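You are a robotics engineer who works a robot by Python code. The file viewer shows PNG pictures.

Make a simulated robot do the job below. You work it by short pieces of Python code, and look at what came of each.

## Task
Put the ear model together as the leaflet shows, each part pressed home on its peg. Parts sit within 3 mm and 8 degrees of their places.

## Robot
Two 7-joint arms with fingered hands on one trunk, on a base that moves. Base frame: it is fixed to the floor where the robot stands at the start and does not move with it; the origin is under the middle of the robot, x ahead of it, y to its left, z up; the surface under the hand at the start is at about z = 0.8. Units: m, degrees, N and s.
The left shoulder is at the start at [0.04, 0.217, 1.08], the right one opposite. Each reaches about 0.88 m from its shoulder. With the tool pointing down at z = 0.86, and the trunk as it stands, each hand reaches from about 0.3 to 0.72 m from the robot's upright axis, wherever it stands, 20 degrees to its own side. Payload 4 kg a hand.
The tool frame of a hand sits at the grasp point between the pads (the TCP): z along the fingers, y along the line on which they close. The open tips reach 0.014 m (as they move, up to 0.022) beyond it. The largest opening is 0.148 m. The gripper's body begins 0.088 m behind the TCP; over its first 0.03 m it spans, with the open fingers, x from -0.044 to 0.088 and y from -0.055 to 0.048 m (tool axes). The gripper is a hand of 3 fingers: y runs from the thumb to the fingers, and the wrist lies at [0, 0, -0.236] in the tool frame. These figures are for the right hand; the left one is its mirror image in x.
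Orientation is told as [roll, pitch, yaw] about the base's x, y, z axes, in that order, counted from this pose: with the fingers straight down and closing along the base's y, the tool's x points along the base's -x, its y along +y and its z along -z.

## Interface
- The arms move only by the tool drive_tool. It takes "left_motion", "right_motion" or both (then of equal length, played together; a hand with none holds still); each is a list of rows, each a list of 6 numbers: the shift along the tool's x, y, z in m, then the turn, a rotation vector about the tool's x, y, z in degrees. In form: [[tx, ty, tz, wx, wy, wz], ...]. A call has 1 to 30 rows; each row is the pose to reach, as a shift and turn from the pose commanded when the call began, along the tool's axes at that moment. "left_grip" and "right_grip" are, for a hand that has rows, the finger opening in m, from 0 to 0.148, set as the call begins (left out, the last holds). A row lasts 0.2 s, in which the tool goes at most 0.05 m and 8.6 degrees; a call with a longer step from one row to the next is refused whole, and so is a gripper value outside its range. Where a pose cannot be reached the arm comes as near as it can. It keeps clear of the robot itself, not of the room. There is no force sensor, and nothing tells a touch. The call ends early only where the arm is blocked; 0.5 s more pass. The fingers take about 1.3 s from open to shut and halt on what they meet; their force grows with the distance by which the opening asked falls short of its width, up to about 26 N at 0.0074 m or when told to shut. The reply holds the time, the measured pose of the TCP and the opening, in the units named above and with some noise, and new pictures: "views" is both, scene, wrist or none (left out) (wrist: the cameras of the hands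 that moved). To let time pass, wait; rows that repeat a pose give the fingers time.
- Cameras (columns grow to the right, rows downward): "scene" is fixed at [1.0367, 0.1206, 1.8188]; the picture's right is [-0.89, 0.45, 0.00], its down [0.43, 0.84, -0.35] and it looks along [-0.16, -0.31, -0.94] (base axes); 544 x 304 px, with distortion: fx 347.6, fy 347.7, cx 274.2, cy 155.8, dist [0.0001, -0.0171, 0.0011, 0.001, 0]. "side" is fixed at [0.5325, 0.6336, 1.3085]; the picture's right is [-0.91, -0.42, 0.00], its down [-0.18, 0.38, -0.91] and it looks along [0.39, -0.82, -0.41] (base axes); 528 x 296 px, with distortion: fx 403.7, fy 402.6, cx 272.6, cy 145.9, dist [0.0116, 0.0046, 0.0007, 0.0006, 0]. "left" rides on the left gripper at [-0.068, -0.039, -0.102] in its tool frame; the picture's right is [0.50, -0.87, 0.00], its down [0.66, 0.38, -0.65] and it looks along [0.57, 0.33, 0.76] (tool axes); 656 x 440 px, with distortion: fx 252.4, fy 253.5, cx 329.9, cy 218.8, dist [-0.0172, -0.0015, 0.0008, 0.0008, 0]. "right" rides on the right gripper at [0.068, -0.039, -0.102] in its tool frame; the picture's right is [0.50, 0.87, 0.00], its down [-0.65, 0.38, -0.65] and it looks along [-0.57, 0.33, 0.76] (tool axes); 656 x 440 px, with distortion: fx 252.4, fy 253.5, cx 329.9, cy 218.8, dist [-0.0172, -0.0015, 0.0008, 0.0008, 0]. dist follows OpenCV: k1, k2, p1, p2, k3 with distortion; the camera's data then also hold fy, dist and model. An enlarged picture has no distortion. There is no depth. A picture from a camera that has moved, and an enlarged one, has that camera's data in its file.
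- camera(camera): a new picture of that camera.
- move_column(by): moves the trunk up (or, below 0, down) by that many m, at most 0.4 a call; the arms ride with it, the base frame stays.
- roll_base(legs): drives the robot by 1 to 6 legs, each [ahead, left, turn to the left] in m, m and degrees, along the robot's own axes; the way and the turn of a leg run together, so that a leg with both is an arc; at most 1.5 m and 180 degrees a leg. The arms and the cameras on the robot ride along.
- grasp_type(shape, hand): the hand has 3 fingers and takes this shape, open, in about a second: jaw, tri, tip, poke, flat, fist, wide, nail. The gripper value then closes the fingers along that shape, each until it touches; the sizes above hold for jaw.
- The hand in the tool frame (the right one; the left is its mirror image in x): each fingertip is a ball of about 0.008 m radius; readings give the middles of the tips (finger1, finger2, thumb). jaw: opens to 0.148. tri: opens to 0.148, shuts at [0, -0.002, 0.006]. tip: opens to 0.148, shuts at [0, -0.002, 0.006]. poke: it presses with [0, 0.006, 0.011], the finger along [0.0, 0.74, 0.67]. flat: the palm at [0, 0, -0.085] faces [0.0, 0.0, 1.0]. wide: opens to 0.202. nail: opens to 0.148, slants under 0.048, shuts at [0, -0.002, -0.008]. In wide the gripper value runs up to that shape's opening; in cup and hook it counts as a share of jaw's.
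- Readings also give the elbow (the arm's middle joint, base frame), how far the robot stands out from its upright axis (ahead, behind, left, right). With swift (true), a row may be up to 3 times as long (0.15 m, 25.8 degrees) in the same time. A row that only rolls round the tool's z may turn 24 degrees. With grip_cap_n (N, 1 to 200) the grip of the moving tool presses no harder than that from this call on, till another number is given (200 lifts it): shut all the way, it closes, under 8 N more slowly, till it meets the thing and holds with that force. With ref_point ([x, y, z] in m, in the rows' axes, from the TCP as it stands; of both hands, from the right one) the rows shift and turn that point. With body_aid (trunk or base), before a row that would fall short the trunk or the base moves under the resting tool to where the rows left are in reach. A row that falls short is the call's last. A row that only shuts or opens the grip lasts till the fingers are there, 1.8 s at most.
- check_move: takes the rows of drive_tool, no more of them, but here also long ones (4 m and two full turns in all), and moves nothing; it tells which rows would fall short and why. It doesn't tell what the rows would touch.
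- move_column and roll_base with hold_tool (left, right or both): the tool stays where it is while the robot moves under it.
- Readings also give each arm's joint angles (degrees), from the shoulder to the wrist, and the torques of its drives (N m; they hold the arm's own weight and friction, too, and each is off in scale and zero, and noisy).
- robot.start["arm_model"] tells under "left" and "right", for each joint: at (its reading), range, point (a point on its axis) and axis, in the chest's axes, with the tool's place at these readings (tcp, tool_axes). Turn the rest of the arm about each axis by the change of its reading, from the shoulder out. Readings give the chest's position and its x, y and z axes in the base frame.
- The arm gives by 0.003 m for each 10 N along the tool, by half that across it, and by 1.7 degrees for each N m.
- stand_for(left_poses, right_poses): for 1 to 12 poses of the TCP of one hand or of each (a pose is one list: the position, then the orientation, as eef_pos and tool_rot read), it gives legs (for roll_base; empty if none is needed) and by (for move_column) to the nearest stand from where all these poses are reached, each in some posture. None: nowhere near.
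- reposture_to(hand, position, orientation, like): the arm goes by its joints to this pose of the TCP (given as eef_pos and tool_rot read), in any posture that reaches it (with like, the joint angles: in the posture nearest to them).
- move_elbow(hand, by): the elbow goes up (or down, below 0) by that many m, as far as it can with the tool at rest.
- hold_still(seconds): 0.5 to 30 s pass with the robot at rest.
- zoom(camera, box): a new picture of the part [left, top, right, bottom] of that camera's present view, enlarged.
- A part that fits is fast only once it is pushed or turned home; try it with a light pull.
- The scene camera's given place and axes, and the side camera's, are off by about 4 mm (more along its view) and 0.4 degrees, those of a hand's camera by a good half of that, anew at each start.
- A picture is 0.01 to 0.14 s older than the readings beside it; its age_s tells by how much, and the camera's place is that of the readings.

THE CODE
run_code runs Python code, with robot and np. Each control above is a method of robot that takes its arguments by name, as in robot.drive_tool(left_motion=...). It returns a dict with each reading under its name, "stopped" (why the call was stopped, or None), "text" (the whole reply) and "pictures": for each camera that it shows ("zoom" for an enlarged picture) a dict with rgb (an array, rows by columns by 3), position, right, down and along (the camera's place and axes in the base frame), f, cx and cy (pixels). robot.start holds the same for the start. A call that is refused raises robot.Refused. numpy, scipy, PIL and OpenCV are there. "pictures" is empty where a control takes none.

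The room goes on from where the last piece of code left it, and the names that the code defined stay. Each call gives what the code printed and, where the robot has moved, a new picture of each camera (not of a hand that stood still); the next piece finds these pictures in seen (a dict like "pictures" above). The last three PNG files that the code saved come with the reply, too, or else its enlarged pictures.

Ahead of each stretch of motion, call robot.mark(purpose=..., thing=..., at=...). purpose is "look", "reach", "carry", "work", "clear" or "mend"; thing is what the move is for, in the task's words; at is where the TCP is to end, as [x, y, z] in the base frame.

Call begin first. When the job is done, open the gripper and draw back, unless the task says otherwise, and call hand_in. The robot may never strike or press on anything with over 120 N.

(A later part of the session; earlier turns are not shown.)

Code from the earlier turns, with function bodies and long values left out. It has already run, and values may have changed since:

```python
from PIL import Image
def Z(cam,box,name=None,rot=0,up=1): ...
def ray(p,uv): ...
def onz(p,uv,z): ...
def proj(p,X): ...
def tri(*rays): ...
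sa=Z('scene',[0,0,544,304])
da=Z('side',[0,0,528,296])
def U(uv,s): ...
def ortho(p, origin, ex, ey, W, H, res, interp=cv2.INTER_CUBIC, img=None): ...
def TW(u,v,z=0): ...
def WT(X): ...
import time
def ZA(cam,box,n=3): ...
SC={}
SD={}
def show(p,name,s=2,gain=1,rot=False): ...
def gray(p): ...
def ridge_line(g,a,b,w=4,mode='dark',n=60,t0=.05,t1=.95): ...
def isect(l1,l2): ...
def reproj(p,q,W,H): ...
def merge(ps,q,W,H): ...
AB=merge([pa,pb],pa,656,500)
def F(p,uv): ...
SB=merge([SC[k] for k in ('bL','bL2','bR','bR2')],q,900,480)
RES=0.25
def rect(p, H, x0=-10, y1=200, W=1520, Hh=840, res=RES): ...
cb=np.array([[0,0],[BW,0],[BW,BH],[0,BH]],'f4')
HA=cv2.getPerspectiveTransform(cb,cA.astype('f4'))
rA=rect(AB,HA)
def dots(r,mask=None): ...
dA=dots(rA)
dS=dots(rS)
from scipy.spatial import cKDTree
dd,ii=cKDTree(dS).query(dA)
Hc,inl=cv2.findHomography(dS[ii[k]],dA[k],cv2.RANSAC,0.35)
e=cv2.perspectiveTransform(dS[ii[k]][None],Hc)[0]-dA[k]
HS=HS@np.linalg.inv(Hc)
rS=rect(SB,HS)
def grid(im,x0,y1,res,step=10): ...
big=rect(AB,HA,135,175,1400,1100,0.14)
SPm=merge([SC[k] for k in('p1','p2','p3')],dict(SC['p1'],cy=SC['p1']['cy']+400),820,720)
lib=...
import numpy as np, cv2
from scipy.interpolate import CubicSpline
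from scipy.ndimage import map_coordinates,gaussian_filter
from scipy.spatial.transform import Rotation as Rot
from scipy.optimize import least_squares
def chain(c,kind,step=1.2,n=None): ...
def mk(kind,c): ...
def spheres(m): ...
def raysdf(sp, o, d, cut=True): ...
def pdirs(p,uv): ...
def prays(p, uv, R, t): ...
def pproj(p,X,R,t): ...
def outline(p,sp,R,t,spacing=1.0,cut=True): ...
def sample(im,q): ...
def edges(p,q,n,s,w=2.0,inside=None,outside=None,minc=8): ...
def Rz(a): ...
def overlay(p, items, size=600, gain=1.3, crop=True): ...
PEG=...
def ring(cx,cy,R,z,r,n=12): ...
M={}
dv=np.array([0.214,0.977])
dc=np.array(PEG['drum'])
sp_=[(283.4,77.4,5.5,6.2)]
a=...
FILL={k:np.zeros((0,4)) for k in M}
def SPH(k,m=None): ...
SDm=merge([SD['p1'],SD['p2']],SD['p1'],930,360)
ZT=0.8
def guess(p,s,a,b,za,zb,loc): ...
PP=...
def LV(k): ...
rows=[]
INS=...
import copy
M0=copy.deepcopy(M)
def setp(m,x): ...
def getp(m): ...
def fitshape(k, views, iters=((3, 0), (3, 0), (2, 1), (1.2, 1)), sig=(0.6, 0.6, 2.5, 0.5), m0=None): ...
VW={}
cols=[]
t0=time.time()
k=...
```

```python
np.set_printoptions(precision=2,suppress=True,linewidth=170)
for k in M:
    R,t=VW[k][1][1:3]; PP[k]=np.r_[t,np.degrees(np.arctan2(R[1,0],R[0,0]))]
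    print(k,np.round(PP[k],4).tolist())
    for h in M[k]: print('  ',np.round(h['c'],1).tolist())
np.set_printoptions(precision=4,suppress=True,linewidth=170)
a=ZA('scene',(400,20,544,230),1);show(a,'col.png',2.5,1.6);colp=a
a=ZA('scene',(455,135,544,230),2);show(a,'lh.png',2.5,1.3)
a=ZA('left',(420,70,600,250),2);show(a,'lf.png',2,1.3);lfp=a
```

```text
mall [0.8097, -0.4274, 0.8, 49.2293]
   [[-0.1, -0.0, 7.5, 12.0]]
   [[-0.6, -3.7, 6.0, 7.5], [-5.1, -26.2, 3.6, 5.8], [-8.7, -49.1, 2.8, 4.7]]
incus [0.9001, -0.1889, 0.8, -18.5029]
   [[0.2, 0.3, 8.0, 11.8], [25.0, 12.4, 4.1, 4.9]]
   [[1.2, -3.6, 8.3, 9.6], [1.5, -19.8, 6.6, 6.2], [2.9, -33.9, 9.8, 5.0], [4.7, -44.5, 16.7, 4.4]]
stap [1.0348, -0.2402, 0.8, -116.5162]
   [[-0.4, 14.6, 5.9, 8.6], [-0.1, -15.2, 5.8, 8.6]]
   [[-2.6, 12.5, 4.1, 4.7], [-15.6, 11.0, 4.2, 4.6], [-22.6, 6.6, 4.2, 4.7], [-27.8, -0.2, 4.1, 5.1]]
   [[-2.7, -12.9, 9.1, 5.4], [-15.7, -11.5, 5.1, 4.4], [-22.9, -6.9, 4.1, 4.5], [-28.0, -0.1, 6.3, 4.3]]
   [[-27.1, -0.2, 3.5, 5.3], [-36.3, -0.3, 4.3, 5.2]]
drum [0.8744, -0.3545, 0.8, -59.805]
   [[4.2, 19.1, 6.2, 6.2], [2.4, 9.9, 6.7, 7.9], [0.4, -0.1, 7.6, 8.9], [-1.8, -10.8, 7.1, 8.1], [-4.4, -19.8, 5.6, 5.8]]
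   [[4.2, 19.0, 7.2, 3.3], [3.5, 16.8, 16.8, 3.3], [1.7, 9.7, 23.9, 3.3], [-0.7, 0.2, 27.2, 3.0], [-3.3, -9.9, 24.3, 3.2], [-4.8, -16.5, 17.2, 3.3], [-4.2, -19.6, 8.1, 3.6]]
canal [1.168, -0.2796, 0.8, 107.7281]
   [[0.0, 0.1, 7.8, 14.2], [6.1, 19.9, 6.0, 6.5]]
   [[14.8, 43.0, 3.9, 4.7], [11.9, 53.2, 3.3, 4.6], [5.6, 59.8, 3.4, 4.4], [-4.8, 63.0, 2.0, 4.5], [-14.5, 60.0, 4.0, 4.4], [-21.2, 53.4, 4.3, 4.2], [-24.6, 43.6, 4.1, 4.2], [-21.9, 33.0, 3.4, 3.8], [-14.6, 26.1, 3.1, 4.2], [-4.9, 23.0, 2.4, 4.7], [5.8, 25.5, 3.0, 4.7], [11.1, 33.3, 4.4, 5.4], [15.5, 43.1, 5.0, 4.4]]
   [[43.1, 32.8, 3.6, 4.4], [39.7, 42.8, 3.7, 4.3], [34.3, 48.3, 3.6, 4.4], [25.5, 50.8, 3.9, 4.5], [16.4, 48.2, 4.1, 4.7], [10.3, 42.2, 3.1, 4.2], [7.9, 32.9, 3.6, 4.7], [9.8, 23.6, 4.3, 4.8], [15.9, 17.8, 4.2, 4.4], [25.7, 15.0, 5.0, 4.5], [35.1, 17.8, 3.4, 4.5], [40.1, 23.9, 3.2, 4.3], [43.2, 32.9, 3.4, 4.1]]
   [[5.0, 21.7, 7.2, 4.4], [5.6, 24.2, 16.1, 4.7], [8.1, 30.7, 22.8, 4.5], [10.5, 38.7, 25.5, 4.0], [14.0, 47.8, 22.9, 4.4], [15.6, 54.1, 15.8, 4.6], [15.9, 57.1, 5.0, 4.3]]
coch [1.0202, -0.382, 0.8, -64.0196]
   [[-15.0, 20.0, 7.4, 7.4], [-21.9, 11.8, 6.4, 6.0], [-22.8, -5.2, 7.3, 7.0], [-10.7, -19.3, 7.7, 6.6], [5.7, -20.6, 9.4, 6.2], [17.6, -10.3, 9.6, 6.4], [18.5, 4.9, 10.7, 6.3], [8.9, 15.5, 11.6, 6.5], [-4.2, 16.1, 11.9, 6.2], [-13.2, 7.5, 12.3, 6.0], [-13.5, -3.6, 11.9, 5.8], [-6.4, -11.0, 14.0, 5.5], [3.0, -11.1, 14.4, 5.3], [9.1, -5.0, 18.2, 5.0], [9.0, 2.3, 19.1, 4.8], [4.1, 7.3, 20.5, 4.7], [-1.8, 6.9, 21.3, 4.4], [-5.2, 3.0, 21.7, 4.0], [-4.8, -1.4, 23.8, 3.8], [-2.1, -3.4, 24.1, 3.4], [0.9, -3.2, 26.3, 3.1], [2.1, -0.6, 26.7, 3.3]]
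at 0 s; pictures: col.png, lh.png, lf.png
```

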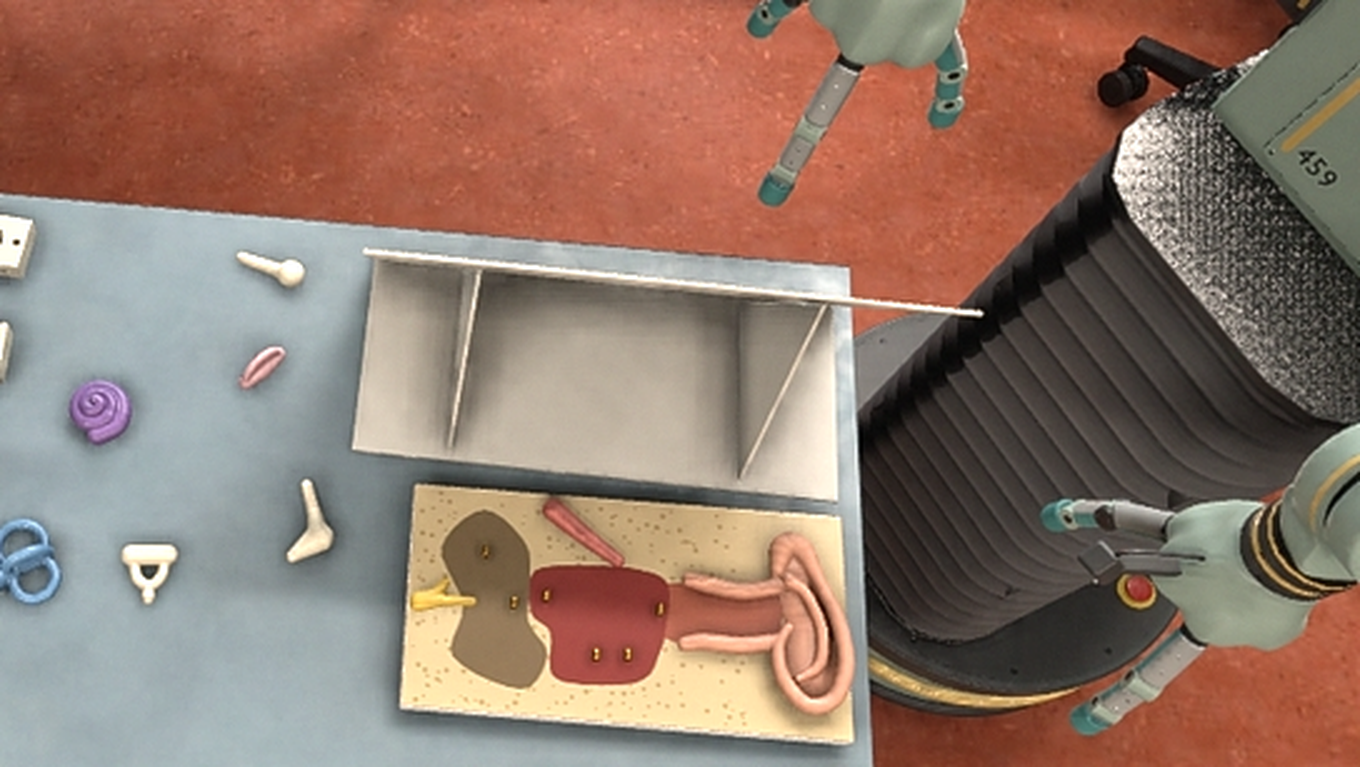

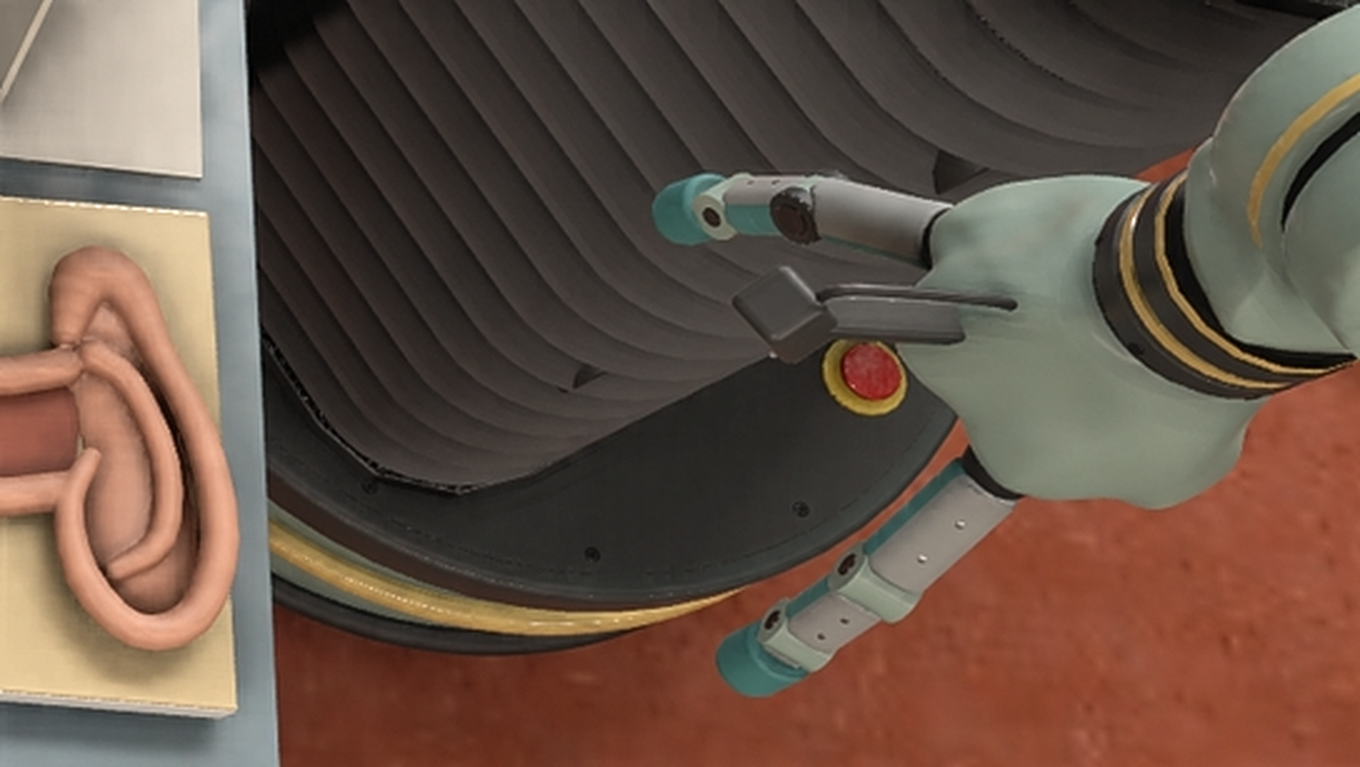

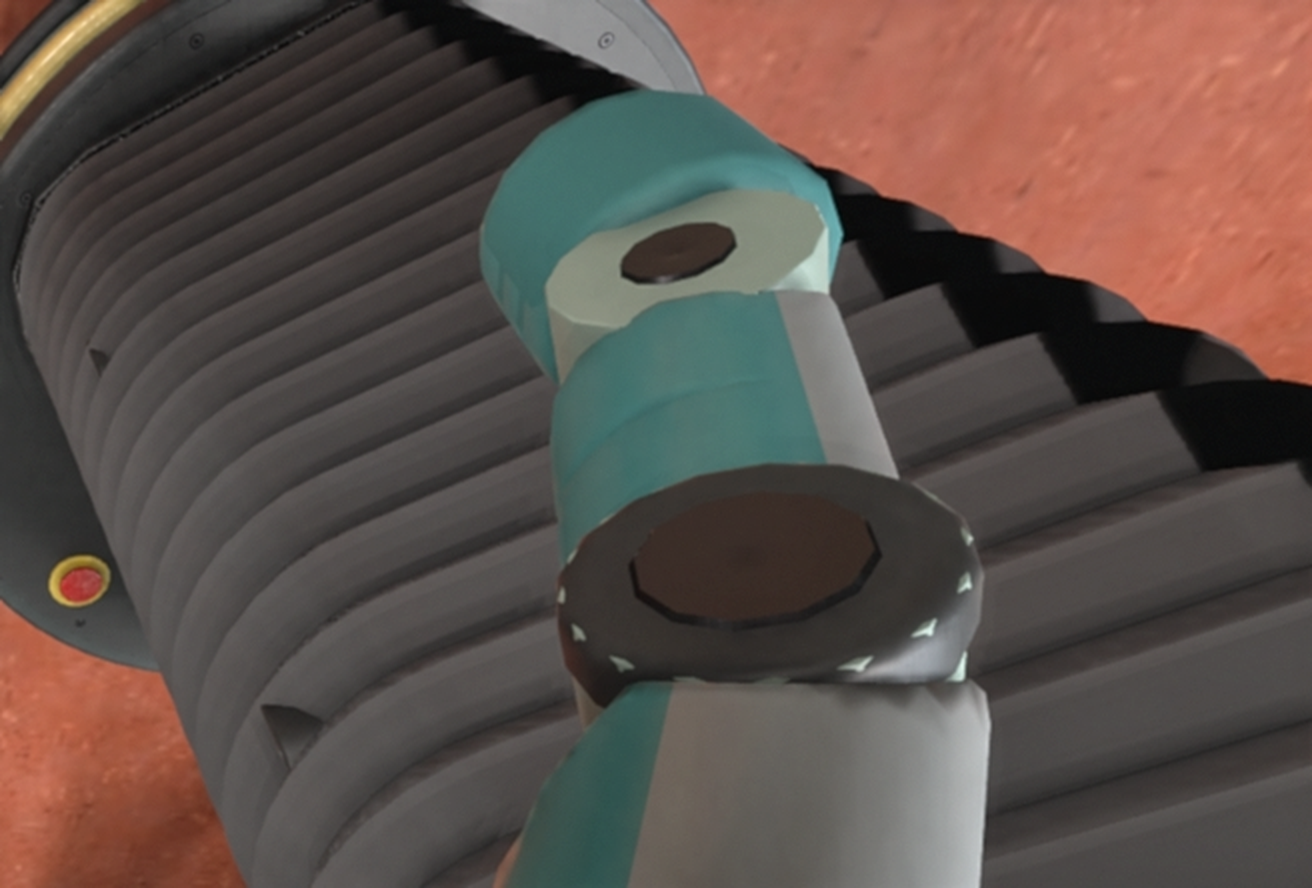

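```python
for z in (0.8,0.85,0.9,0.95):
    print(z,[np.round(onz(colp,U(q,2.5),z)[:2],3).tolist() for q in [(1115,190),(1120,140),(1245,385),(1320,420)]])
ORDER=['coch','canal','stap','drum','incus','mall']
FIX=spheres([mk('l',[(308,99.5,3,4),(335,100,4,5),(350,103,5,8)]),mk('l',[(337,98,3,5),(330,84.5,3,4)]),mk('l',[(188.5,54.5,4,6.3),(243,14,5,10)]),mk('l',[(90,119,6,7),(115,119,6,7),(134,122,6,6.5)]),mk('l',[(90,73,6,7),(130,66,6,6.5)])])
def obst(k):
    o=[FIX]
    for j in ORDER:
        if ORDER.index(j)<ORDER.index(k): o.append(SPH(j)+[*PEG[j],0,0])
        elif j!=k: o.append(np.array([(PEG[j][0],PEG[j][1]+d,4.5,2.9) for d in(-2.2,0,2.2)]))
    return np.vstack(o)-[*PEG[k],0,0]
RF=8.
def fdist(sp,xy,h):
    dz=np.maximum(h-sp[:,2],0)
    return (np.sqrt(((xy[...,None,:]-sp[:,:2])**2).sum(-1)+dz**2)-sp[:,3]-RF)
def contact(sp,c,a,h):
    d=np.array([np.cos(np.radians(a)),np.sin(np.radians(a))])
    Rr=(sp[:,3]+RF)**2-np.maximum(h-sp[:,2],0)**2
    w=sp[:,:2]-c;al=w@d;pe=(w*w).sum(1)-al**2
    r=np.where(Rr>pe,al+np.sqrt(np.maximum(Rr-pe,0)),-99);i=r.argmax()
    P=c+r[i]*d;n=np.r_[P-sp[i,:2],max(h-sp[i,2],0)];n/=np.linalg.norm(n)
    return r[i],P,n,d
def grasp(k,a,h,c0):
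    sp=SPH(k)
    def f(c):
        r=[contact(sp,c,a+120*i,h)[0] for i in range(3)];return [r[0]-r[1],r[1]-r[2],r[2]-r[0]]
    s=least_squares(f,c0,diff_step=None,x_scale=1,max_nfev=40)
    if s.cost>0.02: return None
    C=[contact(sp,s.x,a+120*i,h) for i in range(3)];ob=obst(k)
    return dict(k=k,a=a,h=h,c=s.x,r=C[0][0],P=np.array([x[1] for x in C]),n=np.array([x[2] for x in C]),
      lat=[round(float(np.degrees(np.arctan2(x[3][0]*x[2][1]-x[3][1]*x[2][0],x[2][:2]@x[3])))) for x in C],el=[round(float(np.degrees(np.arcsin(x[2][2])))) for x in C],
      cl=[round(float(fdist(ob,x[1],h).min()),1) for x in C],cl2=[round(float(fdist(ob,x[1]+2*x[3],h).min()),1) for x in C])
def gs(g): return f"{g['k']} a={g['a']} h={g['h']} c={np.round(g['c'],1)} r={g['r']:.1f} lat={g['lat']} el={g['el']} cl={g['cl']} cl2={g['cl2']}"
for k in ORDER:
    for h in ((10,) if k in('coch','drum') else (9.5,12,15) if k=='canal' else (9.5,11)):
        out=[]
        for a in range(0,120,6):
            got=[]
            for c0 in [(0,0),(-8,0),(0,-10),(8,0),(0,-22),(5,30),(5,15),(-5,-5)]:
                g=grasp(k,a,h,np.array(c0,float)+.01)
                if g and not any(np.linalg.norm(g['c']-x['c'])<1 for x in got): got.append(g)
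            out+=[g for g in got if min(g['cl2'])>-0.5 and g['r']>9]
        if k=='coch': out=out[::3]
        for g in out: print(gs(g))
```

```text
[18.7, 41.4, 3.4] cl2=[18.2, 41.2, 3.8]
canal a=12 h=9.5 c=[ 5.2 27. ] r=49.1 lat=[3, 6, -9] el=[28, 24, 4] cl=[22.7, 35.7, 2.6] cl2=[22.4, 35.3, 2.3]
canal a=54 h=9.5 c=[ 5.3 29.9] r=39.3 lat=[27, 25, 50] el=[27, 29, 4] cl=[48.5, 23.7, 3.9] cl2=[50.0, 21.7, 2.7]
canal a=60 h=9.5 c=[ 3.3 34.9] r=37.4 lat=[0, 21, 66] el=[7, 28, 4] cl=[55.0, 23.3, 2.2] cl2=[56.5, 21.3, 1.3]
canal a=90 h=9.5 c=[14.4 32.1] r=36.8 lat=[7, -68, -10] el=[7, 4, 31] cl=[58.3, 9.9, 0.7] cl2=[60.3, 8.3, -0.3]
canal a=96 h=9.5 c=[11.4 31.5] r=39.5 lat=[-27, -58, -10] el=[31, 4, 31] cl=[62.5, 4.0, 2.2] cl2=[64.4, 2.4, 1.3]
canal a=0 h=12 c=[ 4.8 28.6] r=46.4 lat=[-28, -6, -28] el=[43, 40, 11] cl=[15.1, 46.5, -0.2] cl2=[15.0, 46.5, -0.3]
canal a=6 h=12 c=[ 4.9 27.3] r=47.6 lat=[-10, 2, -18] el=[43, 38, 11] cl=[18.6, 41.0, 4.2] cl2=[18.6, 40.8, 4.6]
canal a=12 h=12 c=[ 4.9 26.1] r=47.8 lat=[-2, 12, -9] el=[43, 38, 11] cl=[22.3, 35.6, 3.4] cl2=[22.4, 35.1, 3.0]
canal a=54 h=12 c=[ 5.9 29.5] r=37.6 lat=[28, 34, 53] el=[41, 44, 11] cl=[47.2, 26.4, 5.2] cl2=[48.7, 24.4, 3.8]
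canal a=60 h=12 c=[ 3.4 36. ] r=36.0 lat=[2, 18, 67] el=[12, 43, 12] cl=[55.3, 25.2, 4.2] cl2=[56.8, 23.3, 3.2]
canal a=84 h=12 c=[13.9 33.2] r=35.4 lat=[-2, 38, -7] el=[12, 47, 44] cl=[57.3, 14.8, 1.3] cl2=[59.2, 13.6, 0.3]
canal a=90 h=12 c=[15.2 33.5] r=35.0 lat=[3, -71, -8] el=[12, 12, 46] cl=[58.0, 13.6, 4.0] cl2=[59.9, 12.1, 3.0]
canal a=96 h=12 c=[10.7 31.2] r=37.9 lat=[-21, -60, -9] el=[45, 11, 46] cl=[61.2, 5.7, 3.8] cl2=[63.1, 4.3, 3.0]
canal a=102 h=12 c=[ 8.5 30.6] r=40.4 lat=[-13, -51, -9] el=[51, 11, 46] cl=[63.6, 1.1, 5.8] cl2=[64.0, -0.3, 5.1]
canal a=0 h=15 c=[ 2.8 27.5] r=42.9 lat=[-24, 1, -32] el=[71, 60, 19] cl=[15.5, 44.9, 1.7] cl2=[15.4, 44.8, 1.4]
canal a=6 h=15 c=[ 3.2 25.6] r=44.3 lat=[-38, 15, -21] el=[67, 59, 19] cl=[17.9, 39.8, 5.2] cl2=[18.0, 39.5, 5.4]
canal a=12 h=15 c=[-0.   0.2] r=21.1 lat=[-3, 6, 0] el=[20, 20, 19] cl=[6.6, 14.9, 1.8] cl2=[5.3, 15.6, 1.5]
canal a=12 h=15 c=[ 4.2 24. ] r=44.8 lat=[-6, 18, -9] el=[67, 60, 19] cl=[20.8, 35.6, 4.7] cl2=[21.0, 34.9, 4.4]
canal a=18 h=15 c=[ 4.8 23. ] r=44.4 lat=[-8, 18, 0] el=[67, 61, 19] cl=[24.0, 31.9, 0.1] cl2=[24.5, 30.9, -0.4]
canal a=48 h=15 c=[ 8.5 27.4] r=36.3 lat=[24, 51, 52] el=[67, 70, 19] cl=[41.9, 30.2, 3.6] cl2=[43.3, 29.4, 2.1]
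canal a=54 h=15 c=[ 7.  31.8] r=34.5 lat=[-32, 36, 67] el=[7, 70, 19] cl=[47.7, 30.7, 6.2] cl2=[49.1, 29.1, 5.8]
canal a=60 h=15 c=[ 5.3 37. ] r=33.5 lat=[-1, 22, -38] el=[13, 69, 54] cl=[54.6, 30.1, 6.5] cl2=[56.1, 28.2, 5.3]
canal a=66 h=15 c=[ 9.3 35. ] r=33.4 lat=[-12, 30, -21] el=[13, 78, 54] cl=[53.9, 26.9, 2.6] cl2=[55.5, 26.7, 1.6]
canal a=72 h=15 c=[12.  34.6] r=33.0 lat=[-14, 40, -12] el=[13, 80, 59] cl=[54.5, 23.7, 2.6] cl2=[56.2, 23.1, 1.7]
canal a=78 h=15 c=[13.5 35.2] r=32.5 lat=[-10, 22, 6] el=[13, 79, 63] cl=[55.7, 21.9, 4.4] cl2=[57.5, 20.9, 3.4]
canal a=84 h=15 c=[14.7 36.1] r=31.7 lat=[-5, 51, -3] el=[13, 79, 73] cl=[56.9, 21.1, 7.3] cl2=[58.7, 19.8, 6.2]
canal a=90 h=15 c=[16.8 37.2] r=30.5 lat=[-5, 53, -3] el=[13, 81, 73] cl=[57.4, 21.9, 10.8] cl2=[59.3, 20.3, 9.8]
canal a=96 h=15 c=[ 9.2 30.7] r=33.7 lat=[-8, -67, -9] el=[69, 19, 72] cl=[57.8, 9.4, 6.9] cl2=[59.7, 7.9, 6.1]
canal a=96 h=15 c=[-1.1 10.7] r=24.2 lat=[60, -26, 26] el=[0, 19, 19] cl=[35.6, 0.8, 6.2] cl2=[37.2, 0.1, 4.9]
canal a=108 h=15 c=[ 4.4 27.1] r=37.9 lat=[-87, -45, -25] el=[74, 19, 74] cl=[54.6, 1.2, 8.6] cl2=[54.7, 0.3, 8.1]
canal a=114 h=15 c=[ 3.7 28.5] r=41.0 lat=[-19, -41, -19] el=[66, 19, 72] cl=[50.4, 0.8, 12.7] cl2=[50.5, 0.3, 12.4]
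stap a=90 h=9.5 c=[-8.2  0.8] r=28.1 lat=[29, 13, 32] el=[13, 24, 13] cl=[5.5, 20.0, 0.3] cl2=[4.4, 18.2, 0.1]
stap a=90 h=11 c=[-8.1  1. ] r=27.5 lat=[29, 14, 30] el=[18, 32, 18] cl=[6.2, 21.0, 0.3] cl2=[5.1, 19.3, 0.5]
drum a=12 h=10 c=[ -3.5 -13.4] r=19.4 lat=[-25, 40, -5] el=[8, 8, 19] cl=[22.6, 12.1, 0.9] cl2=[22.0, 10.4, 0.8]
drum a=18 h=10 c=[ -2.5 -13.8] r=19.2 lat=[-31, 36, 3] el=[8, 8, 19] cl=[23.6, 14.0, 3.9] cl2=[23.3, 12.4, 4.1]
drum a=24 h=10 c=[ -1.3 -13.6] r=19.3 lat=[-39, 29, 10] el=[8, 8, 19] cl=[25.3, 13.4, 7.0] cl2=[25.2, 13.8, 7.2]
drum a=30 h=10 c=[ -0.1 -12.5] r=19.6 lat=[-39, 25, 19] el=[8, 8, 19] cl=[27.6, 12.9, 10.1] cl2=[26.0, 13.5, 10.4]
drum a=36 h=10 c=[  1.3 -10.4] r=20.0 lat=[-44, 18, 30] el=[9, 8, 19] cl=[26.8, 13.4, 13.3] cl2=[25.3, 13.7, 13.7]
drum a=42 h=10 c=[ 2.7 -6.8] r=20.4 lat=[-44, 10, 38] el=[11, 8, 16] cl=[21.4, 13.5, 16.9] cl2=[19.8, 12.6, 15.7]
drum a=48 h=10 c=[ 4.1 -1.9] r=20.7 lat=[-48, -1, 44] el=[14, 8, 13] cl=[15.2, 10.8, 16.7] cl2=[13.4, 10.1, 15.1]
drum a=54 h=10 c=[5.5 4.9] r=20.7 lat=[-43, -10, 45] el=[16, 9, 9] cl=[8.1, 6.5, 19.6] cl2=[6.2, 5.9, 17.7]
drum a=60 h=10 c=[5.7 9.1] r=20.1 lat=[-27, -19, 46] el=[16, 9, 8] cl=[5.4, 4.7, 23.4] cl2=[3.6, 4.3, 21.4]
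drum a=66 h=10 c=[ 5.2 11.7] r=19.5 lat=[-17, -23, 45] el=[16, 10, 8] cl=[5.5, 4.3, 26.5] cl2=[4.0, 4.0, 24.6]
drum a=72 h=10 c=[ 4.3 13.2] r=19.2 lat=[-8, -31, 40] el=[16, 9, 8] cl=[7.1, 4.7, 27.5] cl2=[6.0, 4.6, 26.1]
drum a=78 h=10 c=[ 3.3 13.9] r=19.0 lat=[-1, -33, 37] el=[16, 9, 9] cl=[9.6, 5.7, 27.0] cl2=[8.8, 5.9, 25.8]
drum a=84 h=10 c=[ 2.1 13.8] r=19.2 lat=[6, -41, 32] el=[16, 8, 9] cl=[10.7, 7.5, 25.6] cl2=[11.4, 7.9, 25.7]
drum a=90 h=10 c=[ 0.8 12.9] r=19.5 lat=[14, -42, 24] el=[16, 8, 10] cl=[7.4, 10.1, 25.0] cl2=[8.0, 10.7, 25.6]
drum a=96 h=10 c=[-0.6 11.1] r=20.0 lat=[24, -44, 17] el=[16, 8, 10] cl=[3.8, 13.6, 25.2] cl2=[4.1, 13.5, 25.6]
drum a=102 h=10 c=[-2.1  7.8] r=20.6 lat=[38, -45, 10] el=[16, 9, 9] cl=[-0.1, 9.8, 26.7] cl2=[-0.3, 8.1, 25.5]
incus a=0 h=9.5 c=[ 0.4 -4.6] r=24.0 lat=[-49, 7, -48] el=[13, 4, 11] cl=[8.7, 10.2, 14.2] cl2=[6.9, 10.9, 13.6]
incus a=6 h=9.5 c=[-0.7 -7.5] r=24.9 lat=[-53, 16, -56] el=[13, 4, 7] cl=[9.1, 5.3, 10.2] cl2=[7.2, 5.9, 9.7]
incus a=42 h=9.5 c=[10.3  6.2] r=25.5 lat=[27, -26, 71] el=[25, 4, 12] cl=[7.8, 7.2, 6.9] cl2=[7.2, 6.6, 5.1]
incus a=48 h=9.5 c=[7.9 5.5] r=25.1 lat=[44, -20, 66] el=[25, 4, 12] cl=[12.1, 3.1, 7.2] cl2=[11.6, 2.3, 5.3]
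incus a=90 h=9.5 c=[0.9 0.2] r=20.3 lat=[11, 1, -19] el=[7, 4, 8] cl=[22.2, 0.7, 13.8] cl2=[23.4, 0.1, 12.4]
incus a=96 h=9.5 c=[ 1.4 -0.1] r=20.5 lat=[3, 3, -25] el=[5, 4, 9] cl=[20.8, 3.1, 13.7] cl2=[21.9, 2.8, 12.3]
incus a=102 h=9.5 c=[ 1.7 -0.6] r=21.0 lat=[0, -29, -28] el=[5, 10, 10] cl=[19.0, 5.5, 11.9] cl2=[20.0, 5.5, 10.3]
incus a=108 h=9.5 c=[ 1.4 -1.5] r=21.9 lat=[-2, -34, -36] el=[4, 11, 12] cl=[16.7, 8.2, 10.5] cl2=[17.6, 8.5, 8.8]
incus a=114 h=9.5 c=[ 1.  -2.7] r=22.9 lat=[1, -42, -42] el=[4, 12, 13] cl=[13.9, 11.3, 9.3] cl2=[14.7, 12.0, 7.5]
incus a=0 h=11 c=[ 0.4 -4.3] r=23.6 lat=[-45, 6, -51] el=[18, 9, 17] cl=[9.4, 10.8, 14.8] cl2=[7.5, 11.5, 14.2]
incus a=6 h=11 c=[-0.7 -7.2] r=24.5 lat=[-53, 15, -58] el=[18, 9, 14] cl=[9.8, 5.9, 10.9] cl2=[7.9, 6.5, 10.3]
incus a=12 h=11 c=[ -2.5 -12.1] r=24.2 lat=[-59, 32, -62] el=[15, 9, 7] cl=[12.7, -0.4, 7.1] cl2=[10.8, -0.3, 6.6]
incus a=42 h=11 c=[9.8 5.6] r=25.5 lat=[28, -24, 74] el=[32, 9, 18] cl=[8.3, 7.0, 7.1] cl2=[7.8, 6.4, 5.3]
incus a=48 h=11 c=[7.4 4.7] r=24.9 lat=[47, -17, 64] el=[32, 9, 18] cl=[12.5, 3.0, 7.4] cl2=[12.1, 2.3, 5.5]
incus a=90 h=11 c=[0.8 0.2] r=20.1 lat=[8, 1, -19] el=[11, 9, 13] cl=[22.2, 1.4, 14.3] cl2=[23.4, 0.9, 12.9]
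incus a=96 h=11 c=[ 1.3 -0.1] r=20.3 lat=[4, 3, -22] el=[10, 9, 14] cl=[20.8, 3.6, 14.4] cl2=[21.9, 3.3, 12.9]
incus a=102 h=11 c=[ 1.7 -0.5] r=20.7 lat=[0, -25, -28] el=[9, 15, 15] cl=[19.3, 6.0, 12.5] cl2=[20.3, 6.0, 11.0]
incus a=108 h=11 c=[ 1.5 -1.3] r=21.5 lat=[-2, -35, -36] el=[9, 17, 17] cl=[17.1, 8.5, 11.1] cl2=[18.0, 8.8, 9.4]
incus a=114 h=11 c=[ 1.1 -2.4] r=22.5 lat=[1, -45, -42] el=[9, 18, 18] cl=[14.4, 11.4, 10.0] cl2=[15.1, 12.1, 8.2]
mall a=60 h=9.5 c=[ 0.2 -0.6] r=20.3 lat=[-2, 2, 41] el=[6, 6, 19] cl=[1.4, 6.2, 1.9] cl2=[2.0, 6.1, 1.3]
mall a=60 h=11 c=[ 0.  -0.2] r=19.8 lat=[-1, 1, 43] el=[10, 10, 25] cl=[1.9, 6.9, 2.5] cl2=[2.5, 6.8, 1.9]
mall a=66 h=11 c=[-0.1 -0. ] r=19.7 lat=[0, 0, 0] el=[10, 10, 10] cl=[4.1, 5.1, 0.7] cl2=[4.8, 4.8, -0.0]
at 0 s; pictures: none, as the robot has not moved
```

```python
for z in (0.8,0.85,0.9,0.95):
    print(z,[np.round(onz(colp,U(q,2.5),z)[:2],3).tolist() for q in [(1115,190),(1120,140),(1245,385),(1320,420)]])
k='stap'
for h in (10,):
    for a in range(0,120,5):
        got=[]
        for c0 in [(0,0),(-8,0),(0,-10),(-15,0),(-10,10),(-10,-10),(-25,0)]:
            g=grasp(k,a,h,np.array(c0,float)+.01)
            if g and not any(np.linalg.norm(g['c']-x['c'])<1 for x in got): got.append(g);print(gs(g))
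for a in range(0,120,15): print(gs(grasp('coch',a,10,np.array([.1,.1]))))
for a in (6,9,12,15):
  for h in (13,14,15):
    g=grasp('canal',a,h,np.array([.1,.1]))
    if g: print(gs(g))
```

```text
0.8 [[0.073, -0.16], [0.032, -0.202], [0.101, 0.055], [0.065, 0.111]]
0.85 [[0.12, -0.146], [0.082, -0.186], [0.147, 0.058], [0.112, 0.112]]
0.9 [[0.168, -0.132], [0.131, -0.17], [0.192, 0.061], [0.16, 0.112]]
0.95 [[0.215, -0.118], [0.18, -0.155], [0.238, 0.064], [0.208, 0.113]]
stap a=0 h=10 c=[-8.7 -0.2] r=24.6 lat=[0, -8, 2] el=[15, 27, 23] cl=[-9.8, 19.9, 19.5] cl2=[-11.3, 18.5, 17.6]
stap a=5 h=10 c=[-8.7 -0. ] r=24.7 lat=[-5, -8, 1] el=[15, 27, 21] cl=[-11.0, 19.8, 19.8] cl2=[-12.8, 17.8, 17.9]
stap a=10 h=10 c=[-8.7  0.2] r=24.9 lat=[-11, -8, 0] el=[15, 27, 19] cl=[-11.8, 19.4, 20.2] cl2=[-13.8, 17.5, 18.3]
stap a=15 h=10 c=[-8.5  0.4] r=25.2 lat=[-16, -8, -1] el=[14, 27, 17] cl=[-12.2, 19.4, 20.8] cl2=[-14.0, 17.4, 18.9]
stap a=20 h=10 c=[-8.4  0.5] r=25.7 lat=[-22, -13, -43] el=[14, 27, 15] cl=[-11.9, 19.5, 21.2] cl2=[-13.5, 17.7, 19.4]
stap a=25 h=10 c=[-8.5 -0.4] r=26.7 lat=[-25, -12, -37] el=[14, 27, 15] cl=[-11.4, 20.4, 20.5] cl2=[-12.7, 18.7, 18.8]
stap a=30 h=10 c=[-8.3 -1.1] r=27.8 lat=[-28, -12, -31] el=[14, 27, 15] cl=[-10.6, 21.7, 20.3] cl2=[-11.5, 20.2, 18.7]
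stap a=35 h=10 c=[-8.4 -0.8] r=29.4 lat=[-30, -65, -26] el=[14, 26, 15] cl=[-8.6, 22.0, 18.3] cl2=[-9.1, 20.9, 18.0]
stap a=40 h=10 c=[-9.7  0.5] r=31.6 lat=[-18, -55, -25] el=[14, 25, 15] cl=[-4.8, 21.7, 16.6] cl2=[-5.1, 20.9, 16.2]
stap a=45 h=10 c=[-11.   1.] r=33.2 lat=[-7, -41, -24] el=[14, 25, 15] cl=[-2.2, 23.2, 14.9] cl2=[-3.4, 22.8, 14.3]
stap a=50 h=10 c=[-12.2   1. ] r=34.2 lat=[1, -27, -22] el=[14, 25, 15] cl=[-3.1, 26.1, 12.9] cl2=[-4.2, 26.0, 12.2]
stap a=55 h=10 c=[-13.    0.5] r=34.8 lat=[8, -14, -19] el=[14, 25, 15] cl=[-3.2, 27.5, 10.7] cl2=[-4.3, 27.2, 9.8]
stap a=60 h=10 c=[-13.3  -0.3] r=35.0 lat=[13, 0, -14] el=[14, 25, 15] cl=[-2.7, 23.8, 8.3] cl2=[-3.9, 23.2, 7.2]
stap a=65 h=10 c=[-13.  -1.] r=34.9 lat=[17, 13, -9] el=[14, 25, 15] cl=[-1.8, 20.4, 5.7] cl2=[-3.1, 19.6, 4.4]
stap a=70 h=10 c=[-12.2  -1.5] r=34.3 lat=[20, 27, -2] el=[14, 25, 15] cl=[-0.7, 18.0, 3.1] cl2=[-2.0, 16.9, 1.6]
stap a=75 h=10 c=[-11.   -1.5] r=33.3 lat=[22, 40, 7] el=[14, 25, 15] cl=[0.6, 16.9, 1.1] cl2=[-0.8, 15.5, -0.6]
stap a=80 h=10 c=[-9.6 -1. ] r=31.8 lat=[23, 55, 17] el=[14, 25, 15] cl=[1.9, 17.5, 0.1] cl2=[0.6, 15.9, -1.7]
stap a=85 h=10 c=[-8.4  0.3] r=29.6 lat=[25, 70, 30] el=[14, 25, 15] cl=[3.3, 19.5, 0.8] cl2=[2.1, 17.8, -1.1]
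stap a=90 h=10 c=[-8.2  0.8] r=27.9 lat=[29, 13, 28] el=[14, 27, 15] cl=[5.7, 20.3, 0.3] cl2=[4.6, 18.5, 0.4]
stap a=95 h=10 c=[-8.4  0.3] r=26.8 lat=[35, 13, 26] el=[14, 28, 15] cl=[8.5, 19.8, -1.5] cl2=[7.5, 18.0, -1.5]
stap a=100 h=10 c=[-8.3 -0.5] r=25.8 lat=[40, 13, 19] el=[14, 28, 15] cl=[11.3, 19.4, -3.0] cl2=[10.4, 17.5, -3.3]
stap a=105 h=10 c=[-8.1 -1.2] r=24.9 lat=[-8, 12, 15] el=[27, 28, 15] cl=[13.9, 19.3, -4.4] cl2=[13.1, 17.3, -4.9]
stap a=110 h=10 c=[-8.4 -0.8] r=24.7 lat=[-8, 11, 10] el=[27, 27, 15] cl=[15.9, 19.3, -6.4] cl2=[15.4, 17.3, -7.3]
stap a=115 h=10 c=[-8.6 -0.5] r=24.6 lat=[-8, 4, 5] el=[27, 25, 15] cl=[17.9, 19.4, -8.3] cl2=[17.6, 17.4, -9.4]
coch a=0 h=10 c=[-3.   2.1] r=36.7 lat=[4, -5, -7] el=[0, 10, 10] cl=[15.4, -2.1, 18.7] cl2=[15.7, -3.6, 17.2]
coch a=15 h=10 c=[-3.3  1. ] r=36.2 lat=[8, 10, -1] el=[0, 14, 9] cl=[7.4, 3.6, 25.8] cl2=[7.0, 2.8, 25.0]
coch a=30 h=10 c=[-3.1 -0.1] r=35.7 lat=[3, 4, -3] el=[0, 15, 6] cl=[1.4, 12.0, 35.0] cl2=[0.2, 10.1, 34.8]
coch a=45 h=10 c=[-3.1 -0.9] r=35.5 lat=[1, 5, -5] el=[0, 13, 3] cl=[0.6, 17.3, 44.2] cl2=[-0.9, 16.0, 44.5]
coch a=60 h=10 c=[-3.  -1.7] r=35.2 lat=[7, 4, 0] el=[0, 11, 2] cl=[4.0, 25.5, 51.4] cl2=[2.4, 24.4, 52.8]
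coch a=75 h=10 c=[-2.4 -2.5] r=34.9 lat=[4, 2, -3] el=[0, 10, 2] cl=[2.4, 18.5, 44.9] cl2=[0.7, 17.0, 46.0]
coch a=90 h=10 c=[-1.4 -3.1] r=34.5 lat=[8, 7, -5] el=[0, 10, 2] cl=[5.8, 14.9, 37.4] cl2=[4.5, 12.9, 38.3]
coch a=105 h=10 c=[-1.5  0. ] r=35.8 lat=[-31, -1, 4] el=[10, 10, 1] cl=[5.2, 15.6, 26.4] cl2=[4.3, 13.7, 27.1]
canal a=9 h=15 c=[-0.1  0.2] r=21.1 lat=[0, 9, 0] el=[19, 21, 19] cl=[6.4, 15.9, 2.8] cl2=[5.0, 16.6, 2.6]
canal a=12 h=14 c=[-0.   0.2] r=21.4 lat=[-6, 6, 0] el=[17, 17, 16] cl=[5.8, 14.7, 1.2] cl2=[4.4, 15.4, 0.9]
canal a=12 h=15 c=[-0.   0.2] r=21.1 lat=[-3, 6, 0] el=[20, 20, 19] cl=[6.6, 14.9, 1.8] cl2=[5.3, 15.6, 1.5]
canal a=15 h=15 c=[0.1 0.1] r=21.1 lat=[-6, 3, 0] el=[20, 20, 19] cl=[6.9, 14.0, 0.8] cl2=[5.7, 14.6, 0.5]
at 0 s; pictures: none, as the robot has not moved
```

```python
def se2log(a,b):
    dth=np.radians(b[2]-a[2]);c,s=np.cos(np.radians(a[2])),np.sin(np.radians(a[2]))
    d=np.array([[c,s],[-s,c]])@(np.array(b[:2])-a[:2])
    V=np.eye(2) if abs(dth)<1e-6 else np.array([[np.sin(dth),-(1-np.cos(dth))],[1-np.cos(dth),np.sin(dth)]])/dth
    return [*np.linalg.solve(V,d),b[2]-a[2]]
def se2exp(a,l,f):
    dth=np.radians(l[2]*f);c,s=np.cos(np.radians(a[2])),np.sin(np.radians(a[2]))
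    V=np.eye(2) if abs(dth)<1e-6 else np.array([[np.sin(dth),-(1-np.cos(dth))],[1-np.cos(dth),np.sin(dth)]])/dth
    return np.r_[np.array(a[:2])+np.array([[c,-s],[s,c]])@V@(np.array(l[:2])*f),a[2]+l[2]*f]
A=np.r_[WT([-0.0008,-0.0028,0])[:2],32.9];B=np.array([-0.34,0.76,-44.]);C=np.array([0.46,0.815,-124.])
legs=[se2log(A,B),se2log(B,C)];print(legs)
for a,l in zip((A,B),legs):
    for f in np.linspace(0,1,6):
        q=se2exp(a,l,f);R2=Rz(q[2])[:2,:2];w=lambda p:q[:2]+R2@np.array(p)
        col=np.array([w(p) for p in [(.14,.185),(.14,-.185),(.14,0),(.14,.09),(.14,-.09),(0,.185),(0,-.185)]])
        dc=np.hypot(np.maximum(-col[:,0],0),np.maximum(np.maximum(col[:,1]-.555,-col[:,1]),0)).min()
        print(q,'col',round(dc,3),'leg',round(min(np.linalg.norm(q[:2]-[.02,.535]),np.linalg.norm(q[:2]-[.02,.02]))-.276,3),'L',w((.447,.18)),'R',w((.47,-.226)),'eL',w((.324,.43)))
for uv in [(303,342),(217,396),(276,467)]: print(WT(onz(sa,U(uv,2),0.8)),WT(onz(sa,U(uv,2),1.07)))
print(WT(tri(ray(sa,U((217,396),2)),ray(da,U((281,117),2)))[0]))
```

```text
[[np.float64(-0.01612860554353535), np.float64(0.843190160413752), np.float64(-76.9)], [np.float64(0.03141443198933375), np.float64(0.8703643416048567), np.float64(-80.0)]]
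[-0.4007 -0.0191 32.9   ] col 0.207 leg 0.147 L [-0.1232  0.3748] R [0.1167 0.0464] eL [-0.3622  0.5179]
[-0.4752  0.1317 17.52  ] col 0.286 leg 0.232 L [-0.1031  0.4379] R [0.041  0.0576] eL [-0.2957  0.6392]
[-0.5071  0.2968  2.14  ] col 0.36 leg 0.302 L [-0.0671  0.4933] R [-0.029   0.0885] eL [-0.1994  0.7386]
[ -0.494    0.4644 -13.24  ] col 0.321 leg 0.243 L [-0.0177  0.5373] R [-0.0883  0.1368] eL [-0.0802  0.8088]
[ -0.437    0.6226 -28.62  ] col 0.278 leg 0.189 L [0.0416 0.5665] R [-0.1326  0.1991] eL [0.0534 0.8449]
[ -0.34   0.76 -44.  ] col 0.247 leg 0.149 L [0.1066 0.579 ] R [-0.1589  0.2709] eL [0.1918 0.8442]
[ -0.34   0.76 -44.  ] col 0.247 leg 0.149 L [0.1066 0.579 ] R [-0.1589  0.2709] eL [0.1918 0.8442]
[ -0.1994   0.8619 -60.    ] col 0.226 leg 0.118 L [0.18   0.5648] R [-0.1601  0.3419] eL [0.335  0.7963]
[ -0.0362   0.9211 -76.    ] col 0.227 leg 0.114 L [0.2466 0.5309] R [-0.1418  0.4104] eL [0.4594 0.7107]
[  0.137   0.933 -92.   ] col 0.232 leg 0.139 L [0.3013 0.48  ] R [-0.1053  0.4712] eL [0.5554 0.5942]
[   0.3068    0.8967 -108.    ] col 0.151 leg 0.186 L [0.3399 0.4159] R [-0.0534  0.5195] eL [0.6156 0.4557]
[   0.46     0.815 -124.   ] col 0.04 leg 0.246 L [0.3593 0.3438] R [0.0098 0.5517] eL [0.6353 0.3059]
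[0.8216 0.3575 0.8   ] [0.7114 0.4337 1.07  ]
[0.9321 0.4548 0.8   ] [0.7926 0.5052 1.07  ]
[0.8181 0.5498 0.8   ] [0.7088 0.5751 1.07  ]
[0.7912 0.5188 1.0774]
at 0 s; pictures: none, as the robot has not moved
```

```python
robot.mark(purpose='reach',thing='ear model parts: far side of the table',at=[float(x) for x in TW(0.36,0.35,1.06)])
r=robot.move_column(by=0.09)
print(r['stopped'],r['left_eef_pos'],r['right_eef_pos'])
def basepose(r):
    x,y,h=r['robot x, y, heading'];return np.r_[WT([x,y,0])[:2],h+32.7]
r=robot.roll_base(legs=[[float(x) for x in se2log(basepose(r),B)]])
print(r['text']);print(basepose(r))
```

```text
None [0.4478, 0.18, 1.0612] [0.4704, -0.2259, 1.1585]
t: 6.2
left_eef_pos: [0.7475, 0.2331, 1.0614]
left_tool_rot: [-0.1, 0.1, -75.2]
left_gripper_width: 0.1478
left_shape: jaw
left_fingertips: [[-0.072, 0.0411, 0.0062], [0.0711, 0.0411, 0.0067], [-0.0001, -0.0825, 0.0068]]
left_joint angles: [105.4, 40.3, -86.5, 110.1, -116.4, 121.9, -60.6]
left_joint torques: [16.69, -0.65, 4.83, 1.97, -0.13, 0.19, -0.01]
left_elbow: [0.9566, 0.4109, 1.2516]
right_eef_pos: [0.3613, 0.1055, 1.1601]
right_tool_rot: [-0.1, 0.1, -75.2]
right_gripper_width: 0.1481
right_shape: jaw
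right_fingertips: [[0.0713, 0.0405, 0.0061], [-0.0709, 0.0405, 0.0065], [0.0001, -0.0823, 0.0062]]
right_joint angles: [118.2, 41.1, -89.8, 95.2, -116.8, 134.7, 97.4]
right_joint torques: [13.72, -3.94, 5.81, -2.28, -0.04, -0.01, -0.03]
right_elbow: [0.1147, 0.2152, 1.3096]
trunk travel left (down, up): [-0.34, 0.165]
robot x, y, heading: [0.4579, 0.6179, -75.0]
stands out: [0.553, 0.276, 0.497, 0.498]
chest position: [0.4614, 0.6148, 1.1691]
chest axes: [[0.2558, -0.9667, -0.0043], [0.9667, 0.2558, -0.0022], [0.0032, -0.0036, 1.0]]
cut short: leg 1
[ -0.35    0.751 -42.3  ]
at 6 s; pictures: scene, right, left, side
```

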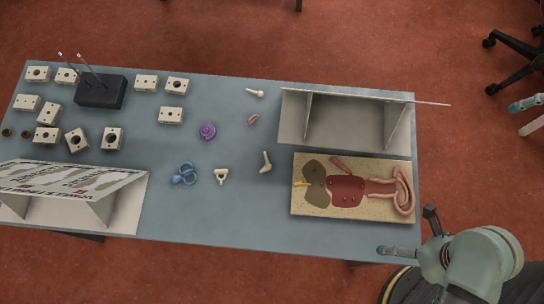

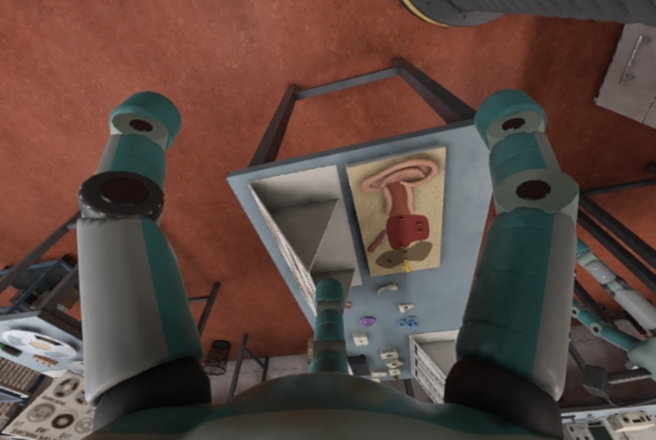

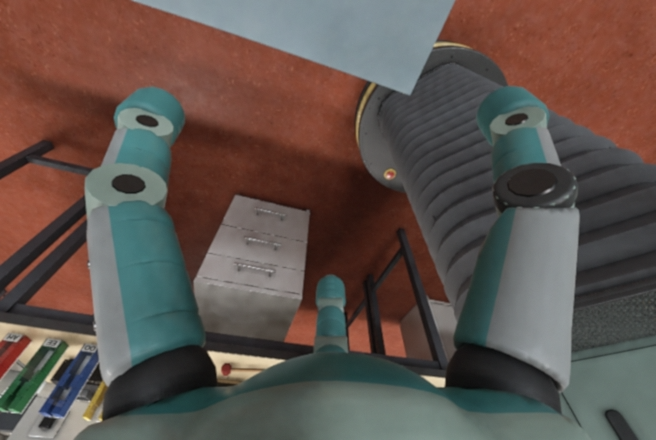

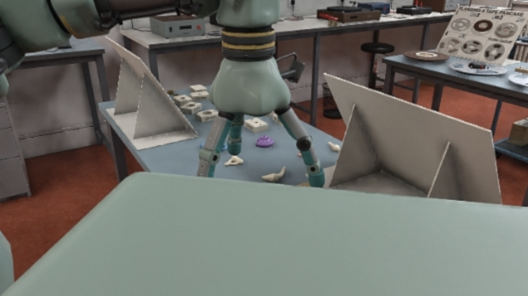

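```python
print(r['stopped'],[k for k in r.keys()])
P1=dict(seen)
for nm,uv in [('cab1',(236,195)),('cab2',(310,209)),('leg',(403,230)),('leg2',(50,143)),('leg3',(85,200))]: print(nm,WT(onz(P1['left'],uv,0)))
for z in(0.75,0.85): print('bench edge',z,[WT(onz(P1['left'],uv,z)) for uv in [(0,322),(260,356),(440,375)]])
print('table corner',WT(onz(P1['left'],(410,94),0.8)),WT(onz(P1['right'],(228,177),0.8)))
V1={'board':ZA('right',(335,140,460,280),2),'parts':ZA('right',(335,270,443,342),2)}
show(V1['board'],'a.png',2,1.3,True)
a=ZA('left',(0,100,460,440),1);show(a,'b.png',2,1.5,True)
```

```text
None ['stopped', 'text', 't', 'left_eef_pos', 'left_tool_rot', 'left_gripper_width', 'left_shape', 'left_fingertips', 'left_joint angles', 'left_joint torques', 'left_elbow', 'right_eef_pos', 'right_tool_rot', 'right_gripper_width', 'right_shape', 'right_fingertips', 'right_joint angles', 'right_joint torques', 'right_elbow', 'trunk travel left (down, up)', 'robot x, y, heading', 'stands out', 'chest position', 'chest axes', 'cut short', 'pictures']
cab1 [0.3789 1.4551 0.    ]
cab2 [-0.0449  1.4272  0.    ]
leg [-0.6492  1.4139  0.    ]
leg2 [1.2882 1.4092 0.    ]
leg3 [1.2221 1.7539 0.    ]
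bench edge 0.75 [array([0.986 , 1.6535, 0.75  ]), array([0.0676, 1.6361, 0.75  ]), array([-0.7674,  1.6122,  0.75  ])]
bench edge 0.85 [array([0.7772, 1.3755, 0.85  ]), array([0.0817, 1.3624, 0.85  ]), array([-0.5504,  1.3443,  0.85  ])]
table corner [-0.0048  0.5652  0.8   ] [-0.0036  0.0139  0.8   ]
at 6 s; pictures: a.png, b.png
```

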